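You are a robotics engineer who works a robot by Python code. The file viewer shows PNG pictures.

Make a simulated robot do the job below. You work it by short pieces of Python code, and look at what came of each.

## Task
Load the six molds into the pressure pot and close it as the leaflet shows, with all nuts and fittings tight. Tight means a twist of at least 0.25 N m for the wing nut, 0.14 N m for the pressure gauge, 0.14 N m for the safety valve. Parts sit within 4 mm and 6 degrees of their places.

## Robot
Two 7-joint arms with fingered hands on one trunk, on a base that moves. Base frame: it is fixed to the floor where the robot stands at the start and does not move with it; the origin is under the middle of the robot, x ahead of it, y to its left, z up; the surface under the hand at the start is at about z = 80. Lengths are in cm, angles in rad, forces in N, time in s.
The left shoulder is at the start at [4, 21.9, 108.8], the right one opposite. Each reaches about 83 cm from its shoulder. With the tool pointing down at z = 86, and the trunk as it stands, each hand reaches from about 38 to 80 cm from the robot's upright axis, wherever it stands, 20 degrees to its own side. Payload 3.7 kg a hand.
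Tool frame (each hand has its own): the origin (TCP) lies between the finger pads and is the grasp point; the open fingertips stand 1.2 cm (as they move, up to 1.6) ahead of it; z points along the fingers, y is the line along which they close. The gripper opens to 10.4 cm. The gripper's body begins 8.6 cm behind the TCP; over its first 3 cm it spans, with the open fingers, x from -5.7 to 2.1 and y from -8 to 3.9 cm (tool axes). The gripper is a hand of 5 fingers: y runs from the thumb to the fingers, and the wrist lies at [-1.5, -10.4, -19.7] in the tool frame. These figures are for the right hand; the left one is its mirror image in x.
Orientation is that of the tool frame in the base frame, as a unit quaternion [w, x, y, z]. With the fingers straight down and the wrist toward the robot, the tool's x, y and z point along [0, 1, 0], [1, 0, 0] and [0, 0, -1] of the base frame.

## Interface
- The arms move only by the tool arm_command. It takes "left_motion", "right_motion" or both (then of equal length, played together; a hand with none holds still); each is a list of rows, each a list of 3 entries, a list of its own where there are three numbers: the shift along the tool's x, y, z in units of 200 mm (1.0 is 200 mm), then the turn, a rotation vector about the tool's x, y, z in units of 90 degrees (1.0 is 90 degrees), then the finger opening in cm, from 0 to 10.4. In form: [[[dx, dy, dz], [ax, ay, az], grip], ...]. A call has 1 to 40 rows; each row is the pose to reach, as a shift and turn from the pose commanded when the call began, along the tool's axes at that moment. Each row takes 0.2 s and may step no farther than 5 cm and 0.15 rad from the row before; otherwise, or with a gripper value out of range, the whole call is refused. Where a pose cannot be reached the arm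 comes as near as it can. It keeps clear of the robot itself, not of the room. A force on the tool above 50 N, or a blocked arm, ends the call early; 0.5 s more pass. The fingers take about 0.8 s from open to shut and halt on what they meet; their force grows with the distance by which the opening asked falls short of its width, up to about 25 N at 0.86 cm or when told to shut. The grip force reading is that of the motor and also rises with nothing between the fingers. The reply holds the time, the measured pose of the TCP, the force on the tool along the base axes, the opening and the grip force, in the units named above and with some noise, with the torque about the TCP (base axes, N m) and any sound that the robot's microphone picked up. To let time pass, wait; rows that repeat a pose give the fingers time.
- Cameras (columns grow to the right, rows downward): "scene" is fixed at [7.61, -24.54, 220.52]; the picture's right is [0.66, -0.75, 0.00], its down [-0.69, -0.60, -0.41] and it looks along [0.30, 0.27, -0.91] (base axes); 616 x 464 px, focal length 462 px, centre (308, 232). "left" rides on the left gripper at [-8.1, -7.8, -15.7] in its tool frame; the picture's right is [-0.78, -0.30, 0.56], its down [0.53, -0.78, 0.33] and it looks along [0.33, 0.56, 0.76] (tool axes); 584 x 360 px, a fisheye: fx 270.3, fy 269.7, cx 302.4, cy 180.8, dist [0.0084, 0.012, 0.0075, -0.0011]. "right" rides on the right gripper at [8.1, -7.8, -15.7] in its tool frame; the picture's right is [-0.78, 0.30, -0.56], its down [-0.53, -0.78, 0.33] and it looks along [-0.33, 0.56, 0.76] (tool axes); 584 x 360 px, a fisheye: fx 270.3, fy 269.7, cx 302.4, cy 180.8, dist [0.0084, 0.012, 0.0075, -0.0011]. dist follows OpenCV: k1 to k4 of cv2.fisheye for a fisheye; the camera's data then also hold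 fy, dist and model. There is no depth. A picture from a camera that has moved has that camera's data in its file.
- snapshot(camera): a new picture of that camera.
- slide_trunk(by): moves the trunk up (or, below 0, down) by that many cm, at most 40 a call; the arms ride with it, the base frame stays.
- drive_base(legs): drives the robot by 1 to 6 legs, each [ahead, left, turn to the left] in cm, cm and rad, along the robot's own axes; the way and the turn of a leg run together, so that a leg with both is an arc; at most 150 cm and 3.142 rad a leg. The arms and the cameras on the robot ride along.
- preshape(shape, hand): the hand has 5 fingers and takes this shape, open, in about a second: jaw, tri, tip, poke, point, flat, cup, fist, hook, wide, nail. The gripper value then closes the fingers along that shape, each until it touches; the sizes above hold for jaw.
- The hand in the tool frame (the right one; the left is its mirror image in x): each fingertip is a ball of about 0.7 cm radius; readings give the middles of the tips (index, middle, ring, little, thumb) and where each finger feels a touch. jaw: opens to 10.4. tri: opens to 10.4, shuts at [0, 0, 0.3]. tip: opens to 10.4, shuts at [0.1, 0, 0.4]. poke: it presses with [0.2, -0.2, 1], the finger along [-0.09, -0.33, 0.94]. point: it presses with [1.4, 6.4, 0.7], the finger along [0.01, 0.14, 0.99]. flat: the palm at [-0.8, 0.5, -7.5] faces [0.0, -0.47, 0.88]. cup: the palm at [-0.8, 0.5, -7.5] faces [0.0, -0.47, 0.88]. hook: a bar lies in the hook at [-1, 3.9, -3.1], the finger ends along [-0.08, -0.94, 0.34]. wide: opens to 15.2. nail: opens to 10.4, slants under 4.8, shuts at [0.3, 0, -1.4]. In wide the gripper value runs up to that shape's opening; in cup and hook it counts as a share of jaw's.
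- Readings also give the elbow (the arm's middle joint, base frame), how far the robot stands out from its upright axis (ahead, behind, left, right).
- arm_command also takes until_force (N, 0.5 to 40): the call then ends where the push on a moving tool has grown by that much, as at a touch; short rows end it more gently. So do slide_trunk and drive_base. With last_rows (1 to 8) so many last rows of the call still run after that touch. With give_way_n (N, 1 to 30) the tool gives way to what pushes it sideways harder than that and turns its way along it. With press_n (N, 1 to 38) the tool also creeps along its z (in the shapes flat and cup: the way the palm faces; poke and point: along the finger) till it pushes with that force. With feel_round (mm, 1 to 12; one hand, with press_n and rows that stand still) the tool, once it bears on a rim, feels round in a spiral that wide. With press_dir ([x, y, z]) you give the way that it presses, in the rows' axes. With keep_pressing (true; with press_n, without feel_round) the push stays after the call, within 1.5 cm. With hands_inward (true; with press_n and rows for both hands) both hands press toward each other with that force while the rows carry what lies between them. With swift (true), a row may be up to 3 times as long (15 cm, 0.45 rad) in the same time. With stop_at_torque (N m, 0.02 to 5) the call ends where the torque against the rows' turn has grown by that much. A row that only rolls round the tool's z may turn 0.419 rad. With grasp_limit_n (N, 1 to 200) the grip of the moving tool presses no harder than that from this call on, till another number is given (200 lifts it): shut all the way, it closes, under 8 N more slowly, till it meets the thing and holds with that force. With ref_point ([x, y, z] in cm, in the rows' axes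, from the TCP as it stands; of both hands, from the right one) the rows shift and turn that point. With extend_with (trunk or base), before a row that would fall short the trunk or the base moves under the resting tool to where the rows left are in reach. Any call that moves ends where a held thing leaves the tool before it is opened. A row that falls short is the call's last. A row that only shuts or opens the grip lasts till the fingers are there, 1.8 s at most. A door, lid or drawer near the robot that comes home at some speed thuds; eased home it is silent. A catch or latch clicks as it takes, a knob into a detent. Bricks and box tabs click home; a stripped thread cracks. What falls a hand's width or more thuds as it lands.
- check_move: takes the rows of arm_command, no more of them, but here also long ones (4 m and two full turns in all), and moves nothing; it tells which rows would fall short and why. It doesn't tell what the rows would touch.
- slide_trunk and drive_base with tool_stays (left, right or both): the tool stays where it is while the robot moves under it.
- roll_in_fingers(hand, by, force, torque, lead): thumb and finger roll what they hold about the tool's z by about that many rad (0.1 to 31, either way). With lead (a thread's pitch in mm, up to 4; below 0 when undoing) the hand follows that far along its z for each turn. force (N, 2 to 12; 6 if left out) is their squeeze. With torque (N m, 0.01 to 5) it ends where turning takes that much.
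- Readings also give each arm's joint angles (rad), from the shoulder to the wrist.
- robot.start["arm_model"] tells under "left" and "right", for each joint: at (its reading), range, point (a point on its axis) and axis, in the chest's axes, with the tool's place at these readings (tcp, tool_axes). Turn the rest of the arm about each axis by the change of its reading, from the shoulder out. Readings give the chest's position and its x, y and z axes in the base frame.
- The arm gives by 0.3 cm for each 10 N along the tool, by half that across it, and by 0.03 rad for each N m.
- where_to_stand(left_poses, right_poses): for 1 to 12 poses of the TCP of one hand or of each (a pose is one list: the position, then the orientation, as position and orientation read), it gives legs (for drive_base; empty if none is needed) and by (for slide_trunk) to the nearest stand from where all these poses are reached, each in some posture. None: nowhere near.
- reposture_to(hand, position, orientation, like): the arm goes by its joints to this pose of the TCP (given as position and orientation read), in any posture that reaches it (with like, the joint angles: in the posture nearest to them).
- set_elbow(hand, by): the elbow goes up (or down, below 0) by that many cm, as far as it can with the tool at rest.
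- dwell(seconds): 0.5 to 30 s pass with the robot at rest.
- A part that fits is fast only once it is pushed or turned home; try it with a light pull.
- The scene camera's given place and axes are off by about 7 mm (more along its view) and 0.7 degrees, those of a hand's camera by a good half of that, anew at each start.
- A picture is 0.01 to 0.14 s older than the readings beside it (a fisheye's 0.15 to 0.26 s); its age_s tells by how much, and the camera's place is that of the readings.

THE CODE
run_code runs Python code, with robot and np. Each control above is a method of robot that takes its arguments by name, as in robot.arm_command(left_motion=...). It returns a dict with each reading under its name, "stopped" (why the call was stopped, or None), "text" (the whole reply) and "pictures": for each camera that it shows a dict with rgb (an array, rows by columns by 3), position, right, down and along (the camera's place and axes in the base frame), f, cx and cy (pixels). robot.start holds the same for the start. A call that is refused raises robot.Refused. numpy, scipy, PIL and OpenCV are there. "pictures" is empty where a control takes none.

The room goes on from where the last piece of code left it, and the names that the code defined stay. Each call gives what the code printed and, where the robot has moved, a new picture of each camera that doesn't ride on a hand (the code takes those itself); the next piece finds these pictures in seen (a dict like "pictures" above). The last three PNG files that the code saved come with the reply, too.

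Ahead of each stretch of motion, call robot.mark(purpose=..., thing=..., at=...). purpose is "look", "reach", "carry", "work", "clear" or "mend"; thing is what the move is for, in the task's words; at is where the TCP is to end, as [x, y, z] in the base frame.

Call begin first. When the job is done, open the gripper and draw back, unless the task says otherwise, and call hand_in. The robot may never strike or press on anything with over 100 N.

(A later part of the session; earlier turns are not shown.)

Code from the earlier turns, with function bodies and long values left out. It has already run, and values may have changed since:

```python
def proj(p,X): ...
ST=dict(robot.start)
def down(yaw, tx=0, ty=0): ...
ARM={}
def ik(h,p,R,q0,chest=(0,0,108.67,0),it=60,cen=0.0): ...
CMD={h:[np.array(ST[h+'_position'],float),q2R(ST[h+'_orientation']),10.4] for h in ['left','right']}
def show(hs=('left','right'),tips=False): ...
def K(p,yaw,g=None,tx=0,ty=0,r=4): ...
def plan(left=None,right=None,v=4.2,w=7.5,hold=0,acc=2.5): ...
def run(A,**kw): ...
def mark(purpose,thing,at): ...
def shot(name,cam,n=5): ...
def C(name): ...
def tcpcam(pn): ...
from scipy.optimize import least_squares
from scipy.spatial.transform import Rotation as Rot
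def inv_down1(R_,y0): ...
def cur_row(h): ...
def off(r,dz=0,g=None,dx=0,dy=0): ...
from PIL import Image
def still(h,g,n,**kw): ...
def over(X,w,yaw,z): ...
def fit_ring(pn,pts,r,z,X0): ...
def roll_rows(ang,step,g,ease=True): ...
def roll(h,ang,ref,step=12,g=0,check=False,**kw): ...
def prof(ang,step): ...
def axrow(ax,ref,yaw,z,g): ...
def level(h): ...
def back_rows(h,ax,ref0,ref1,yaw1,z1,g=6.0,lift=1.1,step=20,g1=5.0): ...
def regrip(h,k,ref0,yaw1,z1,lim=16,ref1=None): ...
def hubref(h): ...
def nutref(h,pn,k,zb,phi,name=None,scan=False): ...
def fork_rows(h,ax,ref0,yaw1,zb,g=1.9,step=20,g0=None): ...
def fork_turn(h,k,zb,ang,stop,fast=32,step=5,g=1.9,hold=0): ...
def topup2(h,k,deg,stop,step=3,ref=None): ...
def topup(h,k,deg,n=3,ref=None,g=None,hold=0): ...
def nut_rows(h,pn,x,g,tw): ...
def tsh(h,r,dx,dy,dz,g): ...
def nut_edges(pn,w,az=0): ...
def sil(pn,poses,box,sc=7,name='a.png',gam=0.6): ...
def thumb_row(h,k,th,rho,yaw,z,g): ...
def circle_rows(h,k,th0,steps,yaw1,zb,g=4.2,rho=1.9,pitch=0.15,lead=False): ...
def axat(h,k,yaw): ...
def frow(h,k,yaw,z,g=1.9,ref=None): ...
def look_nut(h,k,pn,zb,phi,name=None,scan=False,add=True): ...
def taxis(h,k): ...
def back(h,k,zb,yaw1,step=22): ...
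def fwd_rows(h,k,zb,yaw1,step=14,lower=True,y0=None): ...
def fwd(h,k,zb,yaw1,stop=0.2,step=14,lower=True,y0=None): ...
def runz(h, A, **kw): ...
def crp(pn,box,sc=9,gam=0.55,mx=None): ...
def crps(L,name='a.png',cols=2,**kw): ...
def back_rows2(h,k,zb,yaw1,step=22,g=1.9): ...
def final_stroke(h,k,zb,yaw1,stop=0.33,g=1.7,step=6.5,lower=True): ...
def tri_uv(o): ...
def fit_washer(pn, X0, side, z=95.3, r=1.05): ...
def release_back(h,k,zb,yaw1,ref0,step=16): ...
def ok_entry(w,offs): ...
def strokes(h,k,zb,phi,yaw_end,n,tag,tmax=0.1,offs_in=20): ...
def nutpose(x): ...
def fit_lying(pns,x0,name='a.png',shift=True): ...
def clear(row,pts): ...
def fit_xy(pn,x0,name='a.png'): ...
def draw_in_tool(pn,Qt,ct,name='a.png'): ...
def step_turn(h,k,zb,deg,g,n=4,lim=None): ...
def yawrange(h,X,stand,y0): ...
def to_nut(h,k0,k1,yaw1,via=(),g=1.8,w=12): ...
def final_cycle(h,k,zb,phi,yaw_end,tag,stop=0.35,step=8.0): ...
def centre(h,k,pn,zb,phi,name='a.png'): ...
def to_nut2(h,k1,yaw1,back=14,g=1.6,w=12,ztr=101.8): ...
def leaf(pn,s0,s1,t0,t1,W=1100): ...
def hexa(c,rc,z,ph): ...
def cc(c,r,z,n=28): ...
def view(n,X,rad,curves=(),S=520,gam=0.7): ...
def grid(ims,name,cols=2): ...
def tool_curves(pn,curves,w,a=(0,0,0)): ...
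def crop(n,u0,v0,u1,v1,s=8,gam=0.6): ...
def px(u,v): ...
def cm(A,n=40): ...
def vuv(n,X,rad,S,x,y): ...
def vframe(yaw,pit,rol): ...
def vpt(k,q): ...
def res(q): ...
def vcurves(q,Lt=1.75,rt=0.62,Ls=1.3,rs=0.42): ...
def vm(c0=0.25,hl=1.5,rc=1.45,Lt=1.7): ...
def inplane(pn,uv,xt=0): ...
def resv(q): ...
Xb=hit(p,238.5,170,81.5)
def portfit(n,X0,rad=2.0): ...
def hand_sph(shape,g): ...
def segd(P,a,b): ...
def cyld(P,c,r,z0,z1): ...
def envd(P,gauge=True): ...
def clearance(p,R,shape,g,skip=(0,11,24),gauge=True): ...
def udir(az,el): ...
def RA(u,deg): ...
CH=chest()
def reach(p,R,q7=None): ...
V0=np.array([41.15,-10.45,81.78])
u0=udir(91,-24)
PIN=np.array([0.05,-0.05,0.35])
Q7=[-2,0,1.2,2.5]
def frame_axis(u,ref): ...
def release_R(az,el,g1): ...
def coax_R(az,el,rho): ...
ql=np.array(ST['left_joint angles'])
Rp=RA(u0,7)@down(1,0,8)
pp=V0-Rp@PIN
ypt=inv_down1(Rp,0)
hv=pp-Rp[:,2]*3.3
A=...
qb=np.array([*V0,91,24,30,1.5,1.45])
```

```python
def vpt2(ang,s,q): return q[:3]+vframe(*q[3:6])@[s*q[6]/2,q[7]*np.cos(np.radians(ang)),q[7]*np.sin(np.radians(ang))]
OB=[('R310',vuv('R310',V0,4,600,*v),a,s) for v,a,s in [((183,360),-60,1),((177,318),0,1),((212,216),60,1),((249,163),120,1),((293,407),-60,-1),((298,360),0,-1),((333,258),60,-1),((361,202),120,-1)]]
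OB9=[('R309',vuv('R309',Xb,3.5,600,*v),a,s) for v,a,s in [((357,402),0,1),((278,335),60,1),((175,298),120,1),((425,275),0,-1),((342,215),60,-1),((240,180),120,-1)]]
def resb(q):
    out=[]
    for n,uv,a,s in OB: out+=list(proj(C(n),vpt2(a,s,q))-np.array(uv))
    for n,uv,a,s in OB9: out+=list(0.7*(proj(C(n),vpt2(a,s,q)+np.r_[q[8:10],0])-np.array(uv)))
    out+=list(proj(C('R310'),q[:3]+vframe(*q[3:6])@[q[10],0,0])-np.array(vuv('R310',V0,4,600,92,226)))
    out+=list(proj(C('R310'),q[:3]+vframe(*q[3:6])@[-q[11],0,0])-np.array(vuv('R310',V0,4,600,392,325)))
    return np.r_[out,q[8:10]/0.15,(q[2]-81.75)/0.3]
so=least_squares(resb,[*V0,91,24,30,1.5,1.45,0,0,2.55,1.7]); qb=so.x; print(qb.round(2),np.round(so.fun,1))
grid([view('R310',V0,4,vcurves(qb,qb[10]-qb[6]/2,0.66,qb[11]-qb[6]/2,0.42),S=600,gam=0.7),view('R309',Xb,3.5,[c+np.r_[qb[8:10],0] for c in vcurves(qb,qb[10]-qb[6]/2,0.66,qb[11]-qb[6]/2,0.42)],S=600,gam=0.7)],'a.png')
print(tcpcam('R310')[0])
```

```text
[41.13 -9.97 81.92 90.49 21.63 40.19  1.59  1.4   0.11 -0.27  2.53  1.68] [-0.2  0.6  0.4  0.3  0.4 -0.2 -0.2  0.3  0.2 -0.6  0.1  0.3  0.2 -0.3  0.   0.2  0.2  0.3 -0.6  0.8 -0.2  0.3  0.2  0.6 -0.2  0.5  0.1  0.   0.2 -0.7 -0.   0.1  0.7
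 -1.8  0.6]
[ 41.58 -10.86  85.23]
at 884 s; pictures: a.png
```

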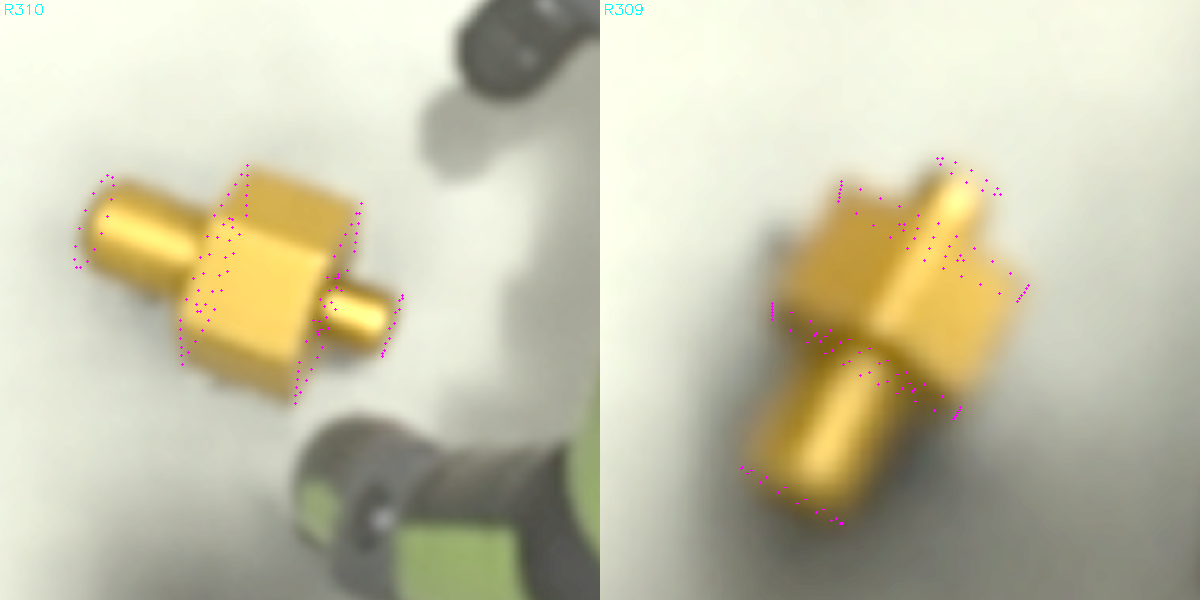

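```python
pc=C('R310')['position']; Vc=qb[:3]+(qb[:3]-pc)/(pc[2]-qb[2])*(qb[2]-81.82); print(Vc)
u0=udir(90.5,-22.5); PIN=np.array([0.03,-0.02,0.35])
r0=cur_row('right'); Rp=CMD['right'][1]; des=Vc-Rp@PIN; d=des-tcpcam('R310')[0]; print(des,d, 'pinch.axis',Rp[:,1]@u0, clearance(des-[0,0,.5],Rp,'tip',4.3))
t=r0[:3]+d
A=plan(right=[K(t,r0[3],4.3,r0[4],r0[5])],v=1.3,hold=1); r=run(A); show('right')
r0=cur_row('right'); A=np.array([off(r0,-0.1*(i+1)) for i in range(10)])
r=run({'right':A},until_force=1.5); show('right',True)
shot('R311','right',6); P,Rm=tcpcam('R311'); print(P)
T_=P+np.array(ST['right_fingertips'])[[0,4]]@Rm.T; print(T_)
grid([view('R311',Vc,4,S=600,gam=0.7),view('R311',Vc,4,[c+Vc-qb[:3] for c in vcurves(qb,1.75,0.66,0.9,0.42)]+[np.linspace(T_[0],T_[1],25)],S=600,gam=0.7)],'a.png')
```

```text
[ 41.16 -10.    81.82]
[ 41.22 -10.08  82.16] [-0.36  0.78 -3.07] pinch.axis 0.004813751136445471 (np.float64(0.96), 'bench', 0)
t 885.5 stopped: None | base [-5.29, 22.22, 0.003] chest z 115.54
right p [ 41.35 -10.2   82.4 ] ypt [-2.3  6.4  7.9] cmd-p [-0.13 -0.03 -0.11] F [-1.0, 0.7, 0.4] T [0.02, 0.01, 0.01] w 4.3 gf 0.1 q [ 1.67  1.24 -2.13  1.87 -2.08  0.66 -2.14] elb [10.88, -28.28, 115.96]
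  >> right joints allow a turn about the tool's z of: [5.76, -0.175]
t 888.1 stopped: stopped in row 10 (right hand): the force on the tool changed by as much as was asked; the commanded pose now lies on the row's line, as far along as the tool got | base [-5.29, 22.22, 0.003] chest z 115.54
right p [ 41.61 -10.23  81.6 ] ypt [-2.4  6.4  7.9] cmd-p [0. 0. 0.] F [-0.4, -0.9, 0.0] T [-0.03, 0.03, -0.02] w 4.34 gf 0.0 q [ 1.65  1.23 -2.13  1.86 -2.1   0.64 -2.13] elb [11.12, -28.5, 115.51]
  tips [[-0.02, 3.0, 0.37], [-0.74, -0.37, -4.7], [-2.56, -0.69, -5.58], [-3.58, -0.84, -6.22], [-0.02, -2.97, 0.31]]
  >> right joints allow a turn about the tool's z of: [5.76, -0.175]
  >> stopped in row 10 (right hand): the force on the tool changed by as much as was asked; the commanded pose now lies on the row's line, as far along as the tool got
[ 41.47 -10.27  81.47]
[[ 44.41 -10.33  80.77]
 [ 38.48 -10.15  81.49]]
at 888 s; pictures: scene, a.png
```

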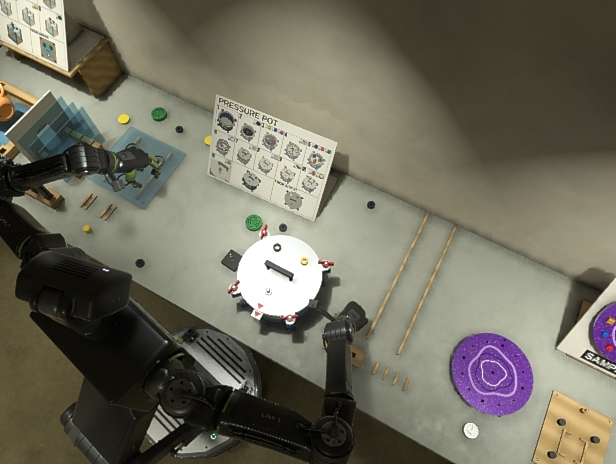

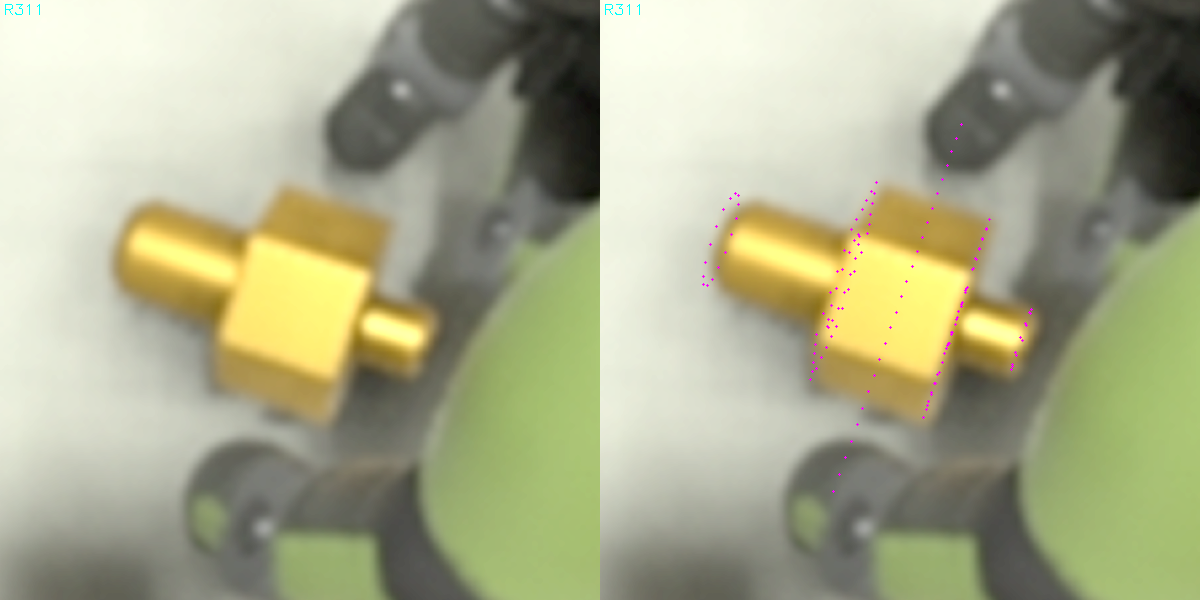

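```python
OB1=[('R311',vuv('R311',Vc,4,600,*v),a,s) for v,a,s in [((215,384),-60,1),((217,337),0,1),((251,234),60,1),((283,181),120,1),((330,428),-60,-1),((343,378),0,-1),((375,273),60,-1),((397,220),120,-1)]]
def r1(x):
    q_=np.r_[x[0],x[1],81.66,x[2],22.5,x[3],1.6,1.4]
    return np.concatenate([proj(C(n),vpt2(a,s,q_))-np.array(uv) for n,uv,a,s in OB1])
so=least_squares(r1,[41.2,-10,90,40]); print(so.x.round(2),so.fun.round(1))
Vc=np.r_[so.x[:2],81.66]; des=Vc-Rm@PIN; d=des-P; print(des,d)
r0=cur_row('right'); print(r0)
```

```text
[ 41.19 -10.14  90.04  39.75] [ 0.1 -0.4  0.6  0.2  0.8 -0.1 -0.4  1.1 -0.3 -1.5 -0.5  0.   0.1  0.  -0.6  0.6]
[ 41.25 -10.22  82.  ] [-0.22  0.05  0.53]
[ 41.61 -10.23  81.6   -2.36   6.41   7.9    4.3 ]
at 888 s; pictures: none, as the robot has not moved
```

```python
A=np.array([off(r0,0.3,4.0,-0.13,0.03),off(r0,0.53,3.7,-0.22,0.05),off(r0,0.53,3.7,-0.22,0.05)])
r=run({'right':A}); show('right',True)
shot('R312','right',8); P,Rm=tcpcam('R312'); print(P)
T_=P+np.array(ST['right_fingertips'])[[0,4]]@Rm.T; m=T_.mean(0); w_=np.cross(Rm[:,1],u0)
print('pinch mid - centre: along axis, along pinch, across',(m-Vc)@u0,(m-Vc)@Rm[:,1],(m-Vc)@w_,w_)
qn=np.r_[Vc,90,22.5,40,1.6,1.4]
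grid([view('R312',Vc,4,S=600,gam=0.7),view('R312',Vc,4,vcurves(qn,1.75,0.66,0.9,0.42)+[np.linspace(T_[0],T_[1],25)],S=600,gam=0.7)],'a.png')
```

```text
t 888.9 stopped: None | base [-5.29, 22.22, 0.003] chest z 115.55
right p [ 41.1  -10.09  82.08] ypt [-2.3  6.4  7.9] cmd-p [ 0.29 -0.09  0.05] F [-0.6, -0.2, 0.0] T [0.03, 0.01, 0.01] w 3.63 gf 0.1 q [ 1.66  1.24 -2.13  1.87 -2.1   0.65 -2.13] elb [10.82, -28.6, 115.85]
  tips [[0.05, 2.48, 0.43], [-0.9, -0.43, -4.71], [-2.56, -0.69, -5.58], [-3.58, -0.84, -6.22], [0.01, -2.59, 0.31]]
  >> right joints allow a turn about the tool's z of: [5.76, -0.175]
[41.13 -9.99 82.1 ]
pinch mid - centre: along axis, along pinch, across 0.17944055158312744 -0.17250851061187253 0.14376038172350292 [0.11 0.38 0.92]
at 889 s; pictures: scene, a.png
```

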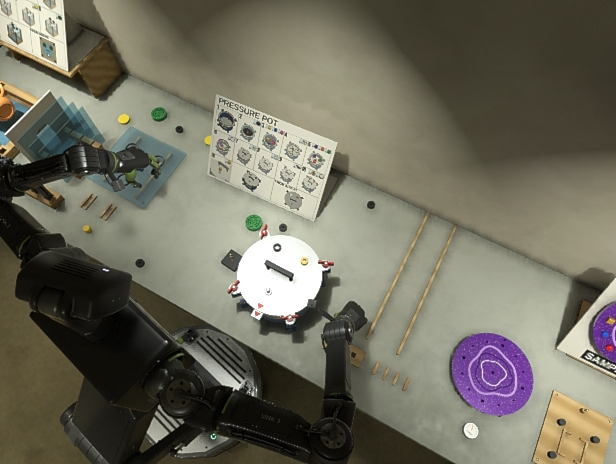

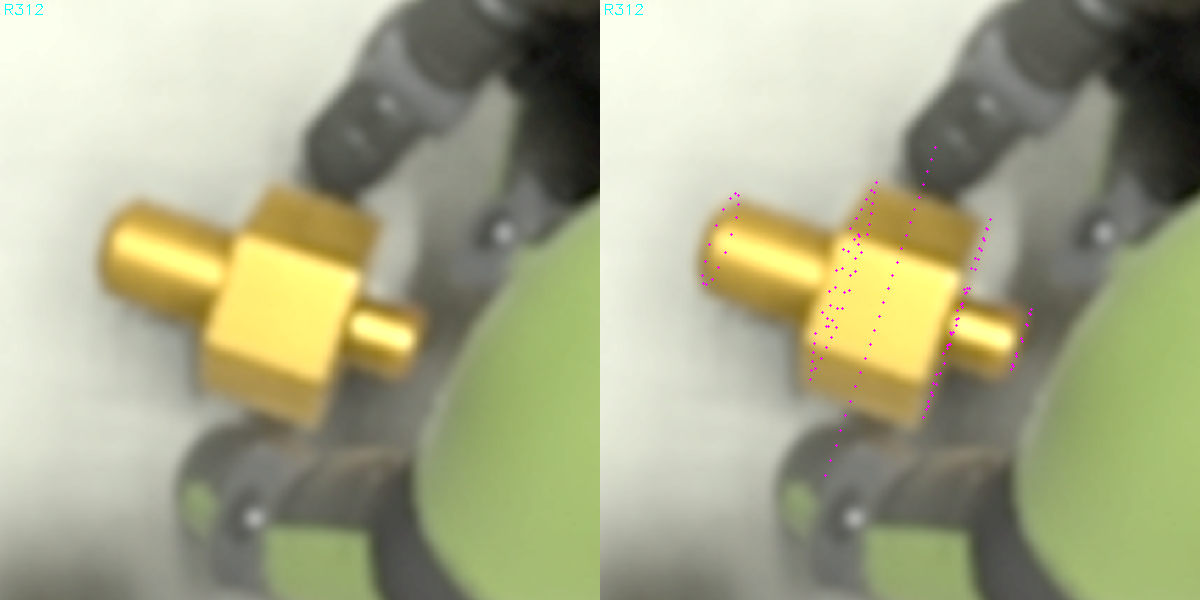

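```python
r0=cur_row('right')
A=np.array([off(r0,-0.08,0,0.08,-0.03)]*3)
r=run({'right':A},grasp_limit_n=4); show('right',True)
ok=2.0<ST['right_grip_width']<3.2
if ok:
    r0=cur_row('right'); A=np.array([off(r0,0.2),off(r0,0.6),off(r0,1.0),off(r0,1.2),off(r0,1.2)])
    r=run({'right':A}); show('right',True)
shot('R313','right',3); P,Rm=tcpcam('R313')
Xc=P+Rm@PIN; qn=np.r_[Xc,90,22.5,40,1.6,1.4]
grid([view('R313',Xc,4,S=600,gam=0.7),view('R313',Xc,4,vcurves(qn,1.75,0.66,0.9,0.42),S=600,gam=0.7)],'a.png')
```

```text
t 889.9 stopped: None | base [-5.29, 22.22, 0.003] chest z 115.54
right p [ 41.31 -10.35  81.92] ypt [-2.3  6.4  7.9] cmd-p [0.16 0.14 0.13] F [-0.9, 0.5, -0.9] T [-0.02, -0.02, -0.03] w 2.56 gf 4.2 q [ 1.66  1.24 -2.13  1.87 -2.09  0.65 -2.14] elb [10.82, -28.6, 115.85]
  tips [[-0.03, 1.78, 0.41], [-0.83, -0.4, -4.86], [-2.6, -0.61, -5.79], [-3.59, -0.84, -6.43], [-0.05, -2.26, 0.3]]
  >> left_mean force: [-0.24, 0.08, -0.04]
  >> right_mean force: [0.18, -0.02, 0.2]
  >> right_touch: [[0.03, 1.32, 0.4], -, -, -, [-0.13, -1.56, 0.32]]
  >> right joints allow a turn about the tool's z of: [5.76, -0.175]
t 891.1 stopped: None | base [-5.29, 22.22, 0.003] chest z 115.55
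right p [ 41.23 -10.25  83.11] ypt [-2.3  6.4  7.9] cmd-p [0.24 0.04 0.14] F [-0.4, 0.7, -0.4] T [-0.03, -0.02, 0.0] w 2.33 gf 3.8 q [ 1.69  1.25 -2.12  1.89 -2.06  0.68 -2.16] elb [10.63, -28.89, 115.99]
  tips [[-0.03, 1.78, 0.41], [-0.79, -0.34, -5.46], [-2.5, -0.63, -6.14], [-3.63, -0.62, -6.68], [-0.05, -2.26, 0.3]]
  >> right_touch: [[0.04, 1.3, 0.44], -, -, -, [-0.04, -1.55, 0.29]]
  >> right joints allow a turn about the tool's z of: [5.76, -0.175]
at 891 s; pictures: scene, a.png
```

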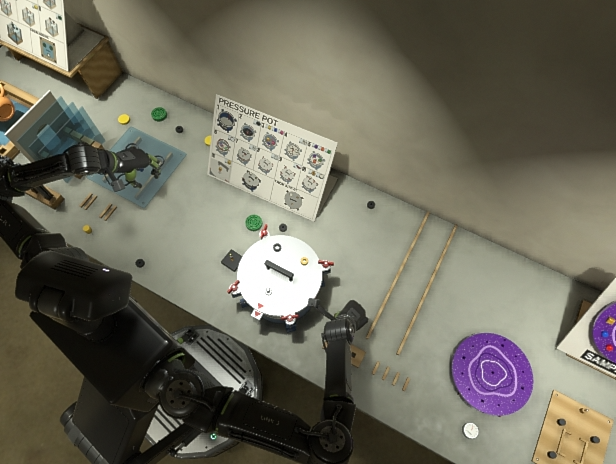

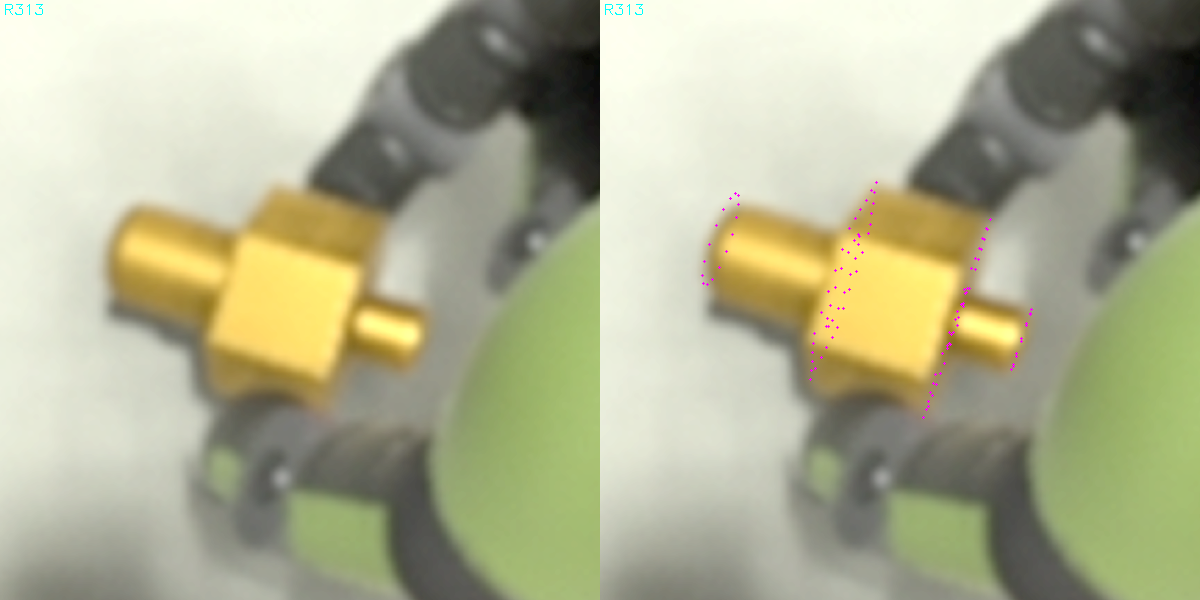

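```python
def fit_inhand(pn,Xv,rad,S,pts,q0,fixc=None):
    P,Rm=tcpcam(pn); ob=[(vuv(pn,Xv,rad,S,*v),a,s) for v,a,s in pts]
    def rr(x):
        q_=np.r_[x,1.6,1.4]
        return np.r_[np.concatenate([proj(C(pn),P+Rm@vpt2(a,s,q_))-np.array(uv) for uv,a,s in ob]),(x[2]-fixc[2])/0.05]
    so=least_squares(rr,q0); return so.x,so.fun
Rt=Rm.T@vframe(90,22.5,40); e0=Rot.from_matrix(Rt).as_euler('ZYX',degrees=True); print(e0)
x,f=fit_inhand('R313',Xc,4,600,[((210,385),-60,1),((208,341),0,1),((238,232),60,1),((274,183),120,1),((333,413),-60,-1),((335,377),0,-1),((364,266),60,-1),((389,216),120,-1)],np.r_[0,-0.1,0.36,e0],fixc=[0,0,0.36])
print(x.round(2),f.round(1)); VT_c=x[:3]; VT_u=vframe(*x[3:6])[:,0]; print(VT_c,VT_u)
HO=np.array([40,4,105.8]); RH=down(0,0,85); uH=RH@VT_u; cH=HO+RH@VT_c; print(uH,cH)
yl=frame_axis(uH,np.array([1.,0,0])); RL=np.c_[np.cross(yl,-uH),yl,-uH]; yL=inv_down1(RL,0); print(yL)
preL=cH+uH*(0.8+1.2+3.2)
A=plan(right=[K((42,-12,91),-2,0,4,18,r=5),K((41.5,-9,103),0,0,0,55,r=6),K(HO,0,0,0,85)],
       left=[K((33,38,112),0,2.4,ty=-15,r=10),K(preL+uH*7,yL[0],2.4,yL[1],yL[2],r=4),K(preL+uH*2,yL[0],2.4,yL[1],yL[2])],v=3.2,w=5.5,hold=1)
print(len(A['right']),cm(A)[:80]); print([float(clearance(a[:3],down(*a[3:6]),'tip',2.6)[0]) for a in A['right']])
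def lsph(p,R_,g): S=hand_sph('tri',g); return p+(S[:,:3]*[-1,1,1])@R_.T,S[:,3]
def hh(ar,al):
    S=hand_sph('tip',2.6); Pr=ar[:3]+S[:,:3]@down(*ar[3:6]).T; Pl,rl=lsph(al[:3],down(*al[3:6]),al[6])
    return round(float((np.linalg.norm(Pr[:,None]-Pl[None],axis=2)-S[:,3][:,None]-rl[None]).min()),1)
print([hh(a,b) for a,b in zip(A['right'],A['left'])], hh(A['right'][-1],np.r_[cH+uH*2.05,yL,2.4]))
```

```text
[   0.81  -30.49 -147.05]
[   0.01   -0.02    0.35    0.    -34.57 -149.06] [ 1.  -0.4  0.6 -0.3  0.5  0.2 -0.5  0.  -0.6  0.7 -0.4 -0.3 -0.2  0.3 -0.5 -0.1 -0.1]
[ 0.01 -0.02  0.35] [0.82 0.   0.57]
[0.   0.64 0.77] [ 39.98   4.35 105.78]
[ -0.     0.   -39.57]
20 every row is in reach
left fingertips at the last pose, as now bent (base frame)
[2.33, 3.01, 4.21, 6.2, 7.99, 8.26, 7.87, 7.71, 7.85, 8.25, 8.52, 8.53, 8.34, 8.22, 7.81, 6.56, 5.76, 5.52, 5.49, 5.49]
[53.5, 52.8, 51.8, 50.8, 49.6, 48.4, 47.1, 45.8, 44.1, 40.4, 36.5, 32.2, 27.6, 22.9, 18.3, 13.8, 9.2, 6.3, 5.4, 5.4] 0.4
at 891 s; pictures: scene
```

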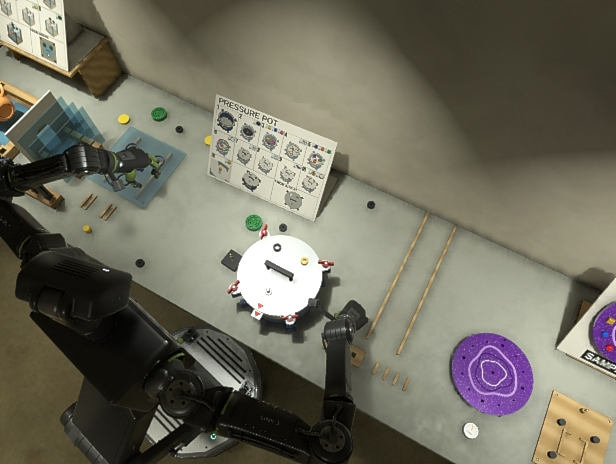

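```python
VT_u=np.array([np.cos(np.radians(32.5)),0,np.sin(np.radians(32.5))]); uH=RH@VT_u; cH=HO+RH@VT_c
yl=frame_axis(uH,np.array([1.,0,0])); RL=np.c_[np.cross(yl,-uH),yl,-uH]; yL=inv_down1(RL,0); preL=cH+uH*5.2
mark('mend','safety valve',HO)
A=plan(right=[K((42,-12,91),-2,0,4,18,r=5),K((41.5,-9,103),0,0,0,55,r=6),K(HO,0,0,0,85),],
       left=[K((33,38,112),0,2.4,ty=-15,r=10),K(preL+uH*7,yL[0],2.4,yL[1],yL[2],r=4),K(preL,yL[0],2.4,yL[1],yL[2])],v=3.2,w=5.5,hold=2)
print([hh(a,b) for a,b in zip(A['right'],A['left'])][-8:])
r=run(A); show(tips=True)
shot('L314','left',4); shot('R314','right',4)
P,Rm=tcpcam('R314'); cH=P+Rm@VT_c; uH=Rm@VT_u; Rv=Rm@vframe(0,-32.5,-149); qh=np.r_[cH,Rot.from_matrix(Rv).as_euler('ZYX',degrees=True),1.6,1.4]
cv=vcurves(qh,1.75,0.66,0.9,0.42)
grid([view('L314',cH+uH,4,S=500),view('L314',cH+uH,4,cv,S=500),view('R314',cH+uH*2,5,S=500),view('R314',cH+uH*2,5,cv+[tcpcam('L314')[0]+np.array(ST['left_fingertips'])[[0,1,4]]@tcpcam('L314')[1].T],S=500)],'a.png')
```

```text
[20.6, 16.3, 11.6, 7.1, 4.3, 3.4, 3.4, 3.4]
t 897.2 stopped: None | base [-5.29, 22.22, 0.003] chest z 115.55
left p [ 39.92   7.43 109.86] ypt [ -0.3   0.1 -36.9] cmd-p [0.06 0.09 0.05] F [0.6, 0.9, -0.1] T [0.01, 0.0, -0.02] w 2.22 gf 0.1 q [ 1.97  0.23 -1.69  1.85  1.13 -0.98  2.1 ] elb [27.37, 49.99, 127.84]
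  tips [[-0.92, 1.98, 0.44], [0.91, 1.93, 0.43], [2.52, -0.62, -5.59], [3.63, -0.83, -6.18], [0.03, -1.89, 0.31]]
right p [ 39.76   4.19 105.68] ypt [ 0.2 -0.1 84.9] cmd-p [ 0.24 -0.19  0.12] F [0.3, -0.5, 0.1] T [0.0, -0.02, -0.02] w 2.26 gf 4.3 q [ 0.18  1.2  -0.28  2.02 -0.73  0.43 -2.83] elb [2.76, -28.65, 104.11]
  tips [[-0.03, 1.78, 0.41], [-0.8, -0.3, -5.47], [-2.5, -0.63, -6.14], [-3.63, -0.62, -6.68], [-0.09, -2.16, 0.29]]
  >> left_mean force: [0.0, 0.05, -0.07]
  >> right_mean force: [0.03, -0.02, -1.04]
  >> right_touch: [[-0.05, 1.28, 0.46], -, -, -, [-0.06, -1.63, 0.41]]
  >> left joints allow a turn about the tool's z of: [6.109, -2.269]
  >> right joints allow a turn about the tool's z of: [6.283, -0.349]
at 897 s; pictures: scene, a.png
```

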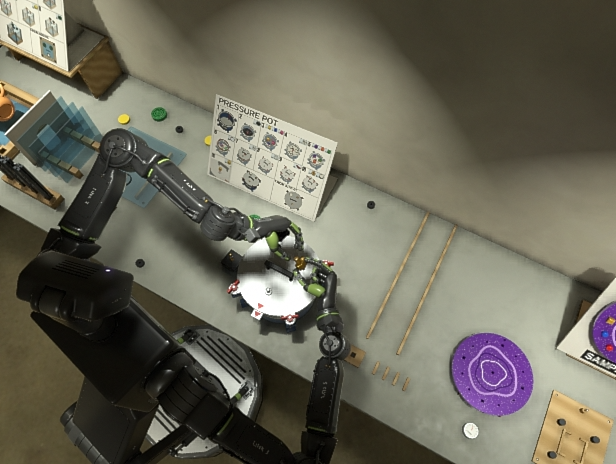

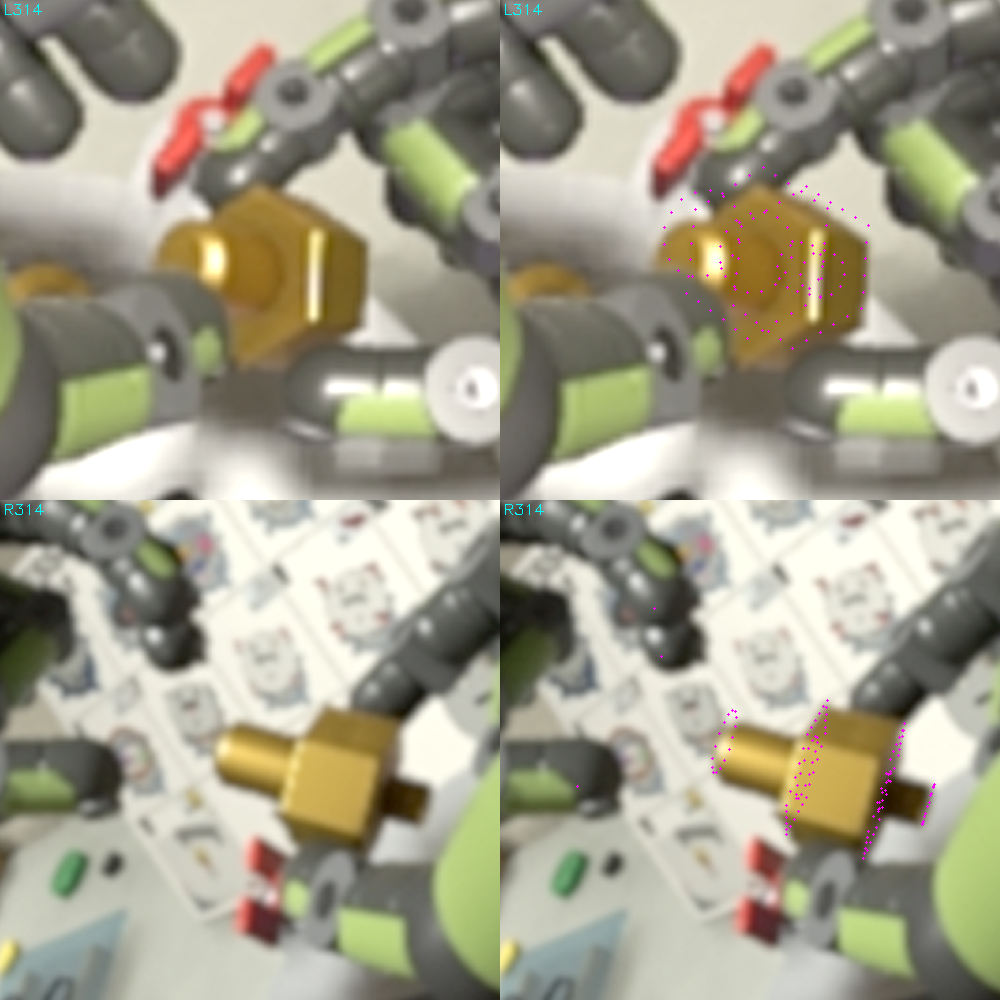

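```python
XL=cH+uH*0.7
grid([view('L314',XL,2.5,S=600),view('R314',cH+uH*0.3,2.8,S=600)],'a.png')
print(qh)
```

```text
[ 39.77   4.45 105.58  89.87 -52.43  31.17   1.6    1.4 ]
at 897 s; pictures: a.png
```

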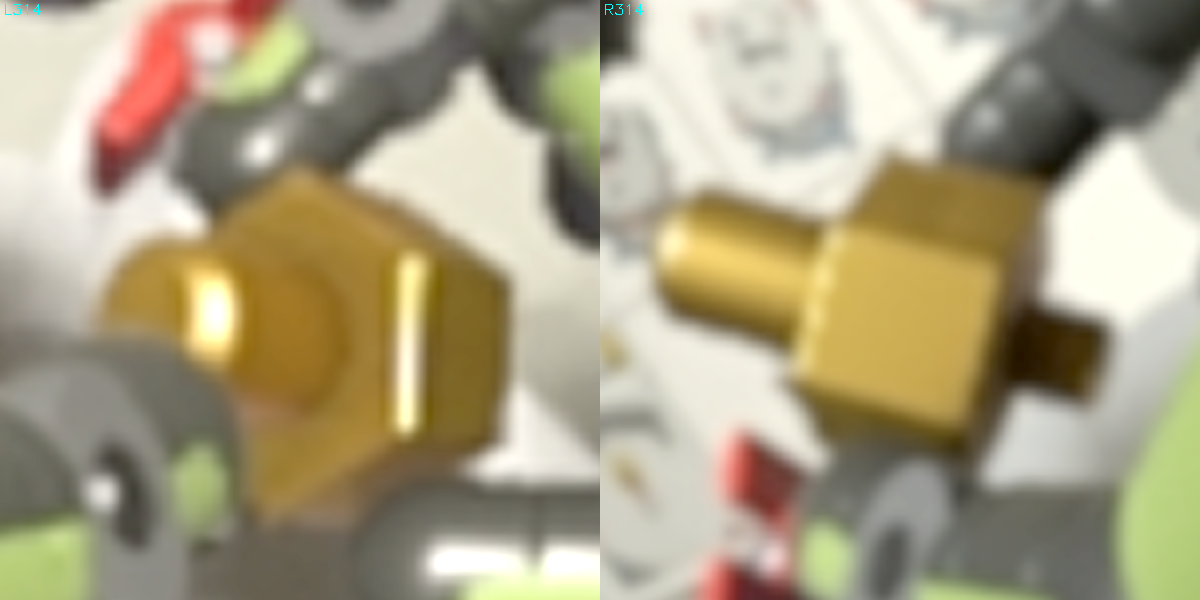

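```python
XR=cH+uH*0.3
obR=[(vuv('R314',XR,2.8,600,*v),a,s) for v,a,s in [((191,378),0,1),((235,225),60,1),((290,152),120,1),((368,430),0,-1),((402,262),60,-1),((452,182),120,-1)]]
def assoc(pn,uv,q_,ss=(1,-1)):
    return min(((np.linalg.norm(proj(C(pn),vpt2(a,s,q_))-uv),a,s) for a in range(0,360,60) for s in ss))[1:]
obL=[]
for v,s in [((297,165),1),((420,248),1),((410,440),1),((268,522),1),((514,272),-1),((505,448),-1)]:
    uv=np.array(vuv('L314',XL,2.5,600,*v)); obL.append((uv,*assoc('L314',uv,qh,(s,))))
print([o[1:] for o in obL])
PL,RLm=tcpcam('L314'); PR,RRm=tcpcam('R314'); tl=PL+np.array(ST['left_fingertips'])[[0,4]]@RLm.T
Xw=cH+uH*2
def rj(x):
    q_=np.r_[x[:6],1.6,1.4]; dR=x[6:9]; Rv=vframe(*x[3:6]); out=[]
    for uv,a,s in obL: out+=list(proj(C('L314'),vpt2(a,s,q_))-uv)
    for uv,a,s in obR: out+=list(proj(C('R314'),vpt2(a,s,q_)+dR)-np.array(uv))
    out+=list(proj(C('R314'),x[:3]+Rv@[2.53,0,0]+dR)-np.array(vuv('R314',XR,2.8,600,62,248)))
    out+=list(proj(C('R314'),x[:3]+Rv@[-1.68,0,0]+dR)-np.array(vuv('R314',XR,2.8,600,503,365)))
    out+=list(proj(C('L314'),x[:3]+Rv@[2.5,0,0])-np.array(vuv('L314',XL,2.5,600,172,322)))
    out+=list(0.5*(proj(C('R314'),tl[1]+dR)-np.array(vuv('R314',Xw,5,500,85,278))))
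    out+=list(0.5*(proj(C('R314'),tl[0]+dR)-np.array(vuv('R314',Xw,5,500,163,92))))
    out+=[((x[:3]+dR-PR)@RRm[:,2]-0.38)/0.08]
    return np.r_[out,dR/0.3]
so=least_squares(rj,np.r_[qh[:6],0,0,0]); xj=so.x; print(xj.round(2),so.fun.round(1))
cj=xj[:3]; uj=vframe(*xj[3:6])[:,0]; print('in L tool',RLm.T@(cj-PL),RLm.T@uj)
qj=np.r_[xj[:6],1.6,1.4]; cv=vcurves(qj,1.73,0.66,0.9,0.42)
grid([view('L314',XL,2.5,cv,S=600),view('R314',XR,2.8,[c+xj[6:9] for c in cv],S=600)],'a.png')
```

```text
[(120, 1), (60, 1), (0, 1), (300, 1), (60, -1), (0, -1)]
[ 39.42   4.6  105.63  90.46 -47.68  30.16   0.25  -0.16  -0.02] [ 0.2  0.9  0.1  0.9 -0.1 -0.9  0.5 -1.  -0.   0.8 -0.2 -0.4  0.4 -0.2 -0.3 -0.2 -1.3 -0.2  0.1 -0.8  0.7  0.8 -0.9  1.2  1.2  0.1 -0.3 -0.4 -0.3 -0.3  0.1 -0.4 -0.
  0.6 -0.5  0.8 -0.5 -0.1]
in L tool [ 0.18 -0.27  5.1 ] [ 0.09 -0.01 -1.  ]
at 897 s; pictures: a.png
```

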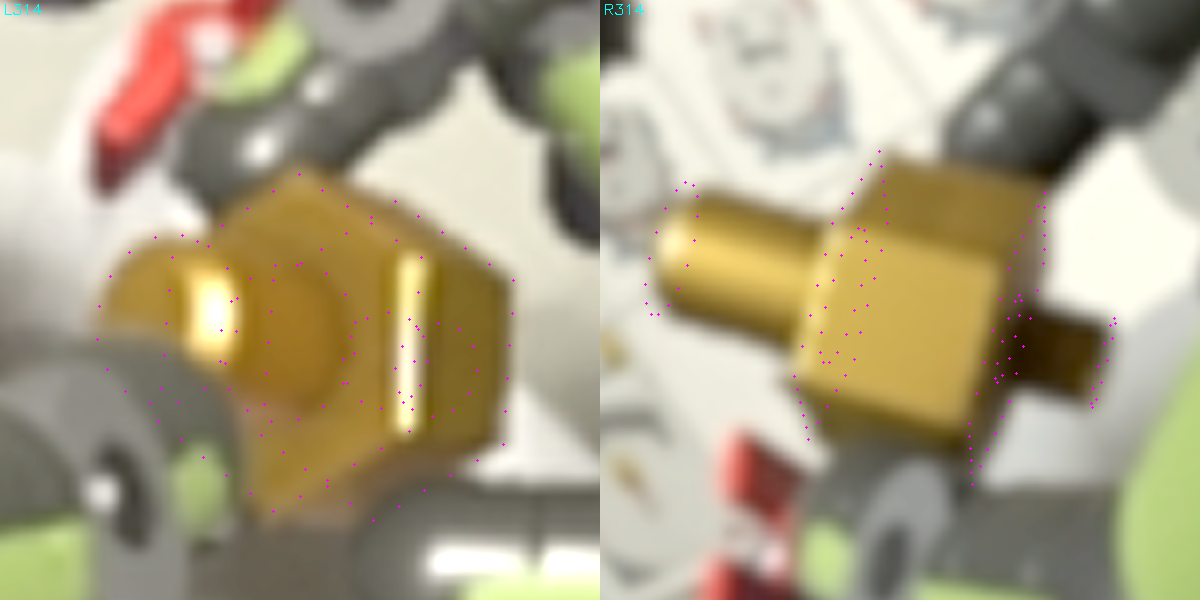

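```python
yl=frame_axis(uj,np.array([1.,0,0])); RL=np.c_[np.cross(yl,-uj),yl,-uj]; yL=inv_down1(RL,0); print(yL)
offL=CMD['left'][0]-PL; print(offL)
fin=cj+uj*2.2-RL@[0,0.03,0]
mark('mend','safety valve',fin)
A=plan(left=[K(fin+uj*2.2+offL,yL[0],2.4,yL[1],yL[2],r=0.7),K(fin+offL,yL[0],2.4,yL[1],yL[2])],v=1.0,w=3,hold=2); print(len(A['left']))
r=run(A); show(tips=True)
shot('L315','left',4); shot('R315','right',4)
PL,RLm=tcpcam('L315'); print('predicted in L tool',RLm.T@(cj-PL))
tl=PL+np.array(ST['left_fingertips'])[[0,1,4]]@RLm.T
grid([view('L315',XL,3,S=500),view('L315',XL,3,cv,S=500),view('R315',XR+uj,3.5,S=500),view('R315',XR+uj,3.5,[c+xj[6:9] for c in cv]+[tl+xj[6:9]],S=500)],'a.png')
```

```text
[  0.12  -0.25 -42.32]
[ 0.28 -0.    0.1 ]
9
t 899.2 stopped: None | base [-5.29, 22.22, 0.003] chest z 115.54
left p [ 39.68   6.01 107.2 ] ypt [ -0.   -0.4 -42. ] cmd-p [-0.02  0.06  0.15] F [0.3, 0.4, 0.0] T [0.02, 0.05, 0.0] w 2.22 gf 0.1 q [ 1.89  0.21 -1.72  1.89  0.94 -0.94  2.26] elb [28.52, 49.49, 125.18]
  tips [[-0.92, 1.98, 0.44], [0.91, 1.93, 0.43], [2.52, -0.62, -5.59], [3.63, -0.83, -6.18], [0.03, -1.89, 0.31]]
right p [ 39.77   4.16 105.66] ypt [ 0.2 -0.1 84.9] cmd-p [ 0.23 -0.16  0.14] F [0.0, -0.2, -0.3] T [-0.01, -0.03, 0.01] w 2.26 gf 4.1 q [ 0.18  1.2  -0.28  2.02 -0.73  0.43 -2.83] elb [2.76, -28.65, 104.11]
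  tips [[-0.03, 1.78, 0.41], [-0.8, -0.3, -5.47], [-2.5, -0.63, -6.14], [-3.63, -0.62, -6.68], [-0.09, -2.16, 0.29]]
  >> left_mean force: [0.53, -0.19, 0.46]
  >> right_mean force: [0.02, 0.12, -0.96]
  >> right_touch: [[0.0, 1.28, 0.44], -, -, -, [-0.12, -1.61, 0.32]]
  >> left joints allow a turn about the tool's z of: [6.283, -2.269]
predicted in L tool [ 0.14 -0.08  2.07]
at 899 s; pictures: scene, a.png
```

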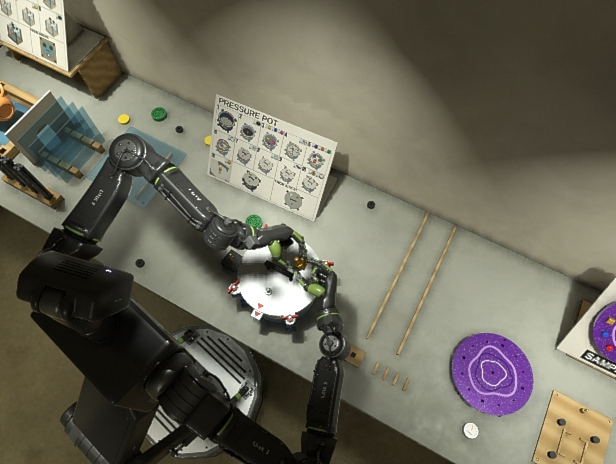

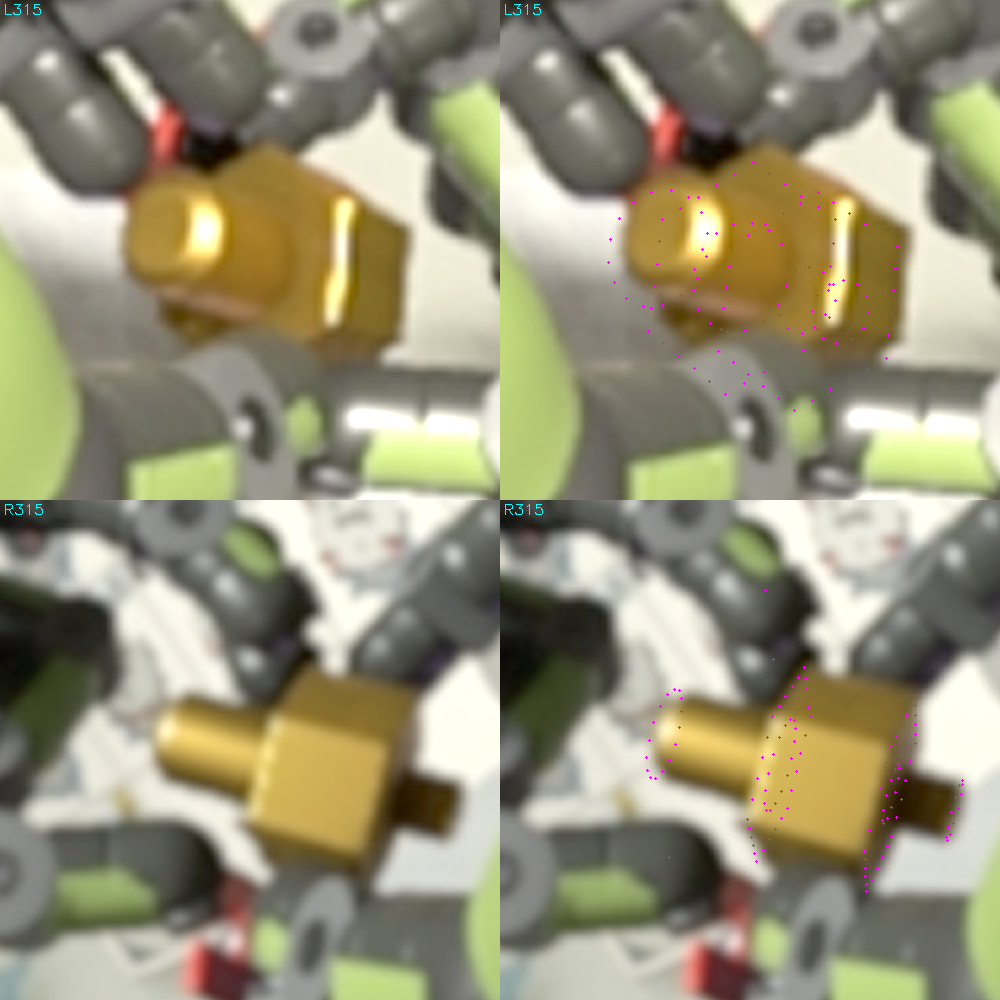

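```python
r=still('left',0,3,grasp_limit_n=6); show(tips=True)
shot('L316','left',3); shot('R316','right',3)
grid([view('L316',XL,3,S=500),view('R316',XR+uj,3.5,S=500)],'a.png')
```

```text
t 900.7 stopped: None | base [-5.29, 22.22, 0.003] chest z 115.54
left p [ 39.66   6.01 107.2 ] ypt [ -0.   -0.4 -42. ] cmd-p [0. 0. 0.] F [-1.1, -1.3, -0.2] T [-0.01, 0.0, 0.02] w 0.45 gf 5.9 q [ 1.89  0.21 -1.72  1.89  0.94 -0.94  2.26] elb [28.52, 49.49, 125.18]
  tips [[-0.83, 0.97, 0.46], [0.99, 1.0, 0.35], [2.47, -0.7, -6.08], [3.54, -0.69, -6.71], [-0.09, -1.23, 0.36]]
right p [ 39.78   4.16 105.67] ypt [ 0.1  0.  85. ] cmd-p [ 0.22 -0.16  0.13] F [0.4, 1.3, 0.0] T [0.04, 0.0, -0.02] w 2.26 gf 3.8 q [ 0.18  1.2  -0.28  2.02 -0.73  0.43 -2.83] elb [2.76, -28.65, 104.11]
  tips [[-0.03, 1.78, 0.41], [-0.8, -0.3, -5.47], [-2.5, -0.63, -6.14], [-3.63, -0.62, -6.68], [-0.04, -2.22, 0.32]]
  >> left_mean force: [-0.07, 0.08, 0.11]
  >> left_touch: [[-0.61, 0.53, 0.54], [0.5, 0.61, 0.35], -, -, [-0.01, -0.62, 0.33]]
  >> right_mean force: [0.62, 0.28, -0.88]
  >> right_touch: [[-0.02, 1.34, 0.39], -, -, -, [-0.09, -1.56, 0.37]]
  >> left joints allow a turn about the tool's z of: [6.283, -2.269]
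at 901 s; pictures: scene, a.png
```

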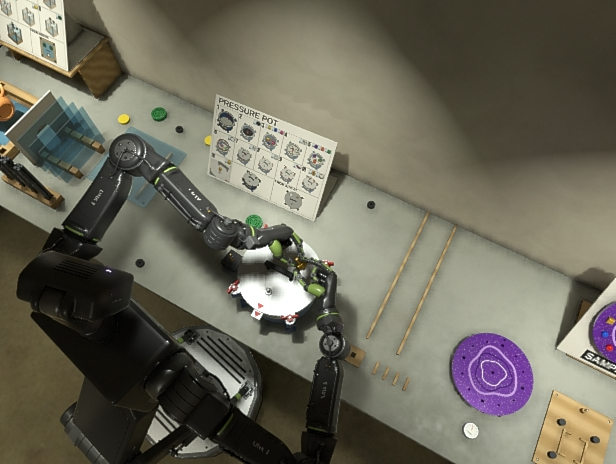

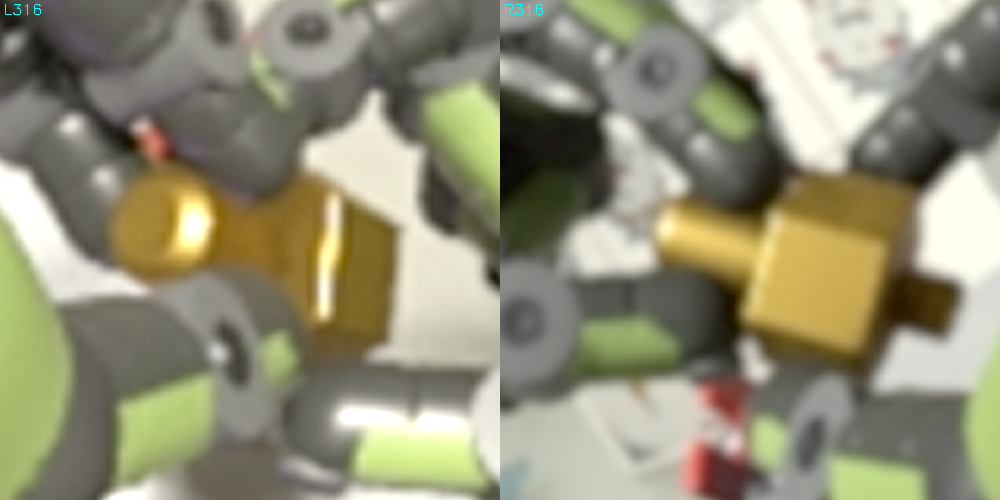

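```python
BR=np.array([43.87,7.22,96.3]); WL=np.array([-0.03,0.08])
rr=cur_row('right'); rl=cur_row('left'); zR=CMD['right'][1][:,2]
hovL=over(BR,WL,5,100.9); WAT=np.array([44,-5.5,101.3])
A1={'right':np.array([off(rr,0,3.4),off(rr,0,4.6),np.r_[rr[:3]-zR*1.0,rr[3:6],4.6],np.r_[rr[:3]-zR*3,rr[3:6],4.6]]),'left':np.array([rl]*4)}
sv=dict(CMD); CMD['right']=[A1['right'][-1][:3].copy(),CMD['right'][1],4.6]
A2=plan(right=[K(rr[:3]-zR*7,0,4.6,0,82,r=2),K(WAT,0,4.6,0,70)],left=[K((43,7.2,105.5),3,0,0,-12,r=3),K(hovL+[0,0,2],5,0,r=1),K(hovL,5,0)],v=2.0,w=5,hold=2)
CMD['right']=sv['right']
A={h:np.r_[A1[h],A2[h]] for h in A1}
print(len(A['left']),cm(A)[:60],[hh(a,b) for a,b in zip(A['right'],A['left'])],[float(clearance(a[:3],down(*a[3:6]),'tip',a[6])[0]) for a in A['right']])
mark('carry','safety valve',[hovL[0],hovL[1],99.6])
r=run(A); show(tips=True)
shot('L317','left',6); shot('R317','right',6)
grid([view('L317',BR+[0,0,2],3.5,S=600),view('R317',BR+[0,0,2],3.5,S=600)],'a.png')
```

```text
18 every row is in reach
left fingertips at the last pose, as n [0.6, 0.6, 1.2, 2.8, 3.1, 3.6, 4.6, 5.9, 7.1, 7.9, 8.5, 9.0, 9.5, 9.9, 10.1, 10.1, 10.1, 10.1] [5.47, 5.5, 5.85, 6.48, 6.59, 6.95, 7.61, 8.34, 8.94, 8.62, 7.84, 7.13, 6.52, 6.06, 5.83, 5.77, 5.77, 5.77]
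Traceback (most recent call last):
  File "code344", line 11, in <module>
    r=run(A); show(tips=True)
  File "code12", line 76, in run
    r=upd(robot.arm_command(**{h+'_motion':torows(h,a[i0:i1]) for h,a in A.items()},**kw))
          ~~~~~~~~~~~~~~~~~^^^^^^^^^^^^^^^^^^^^^^^^^^^^^^^^^^^^^^^^^^^^^^^^^^^^^^^^^^^^^^
Refused: row 1 steps farther than a row can; nothing moved
at 901 s; pictures: scene
```

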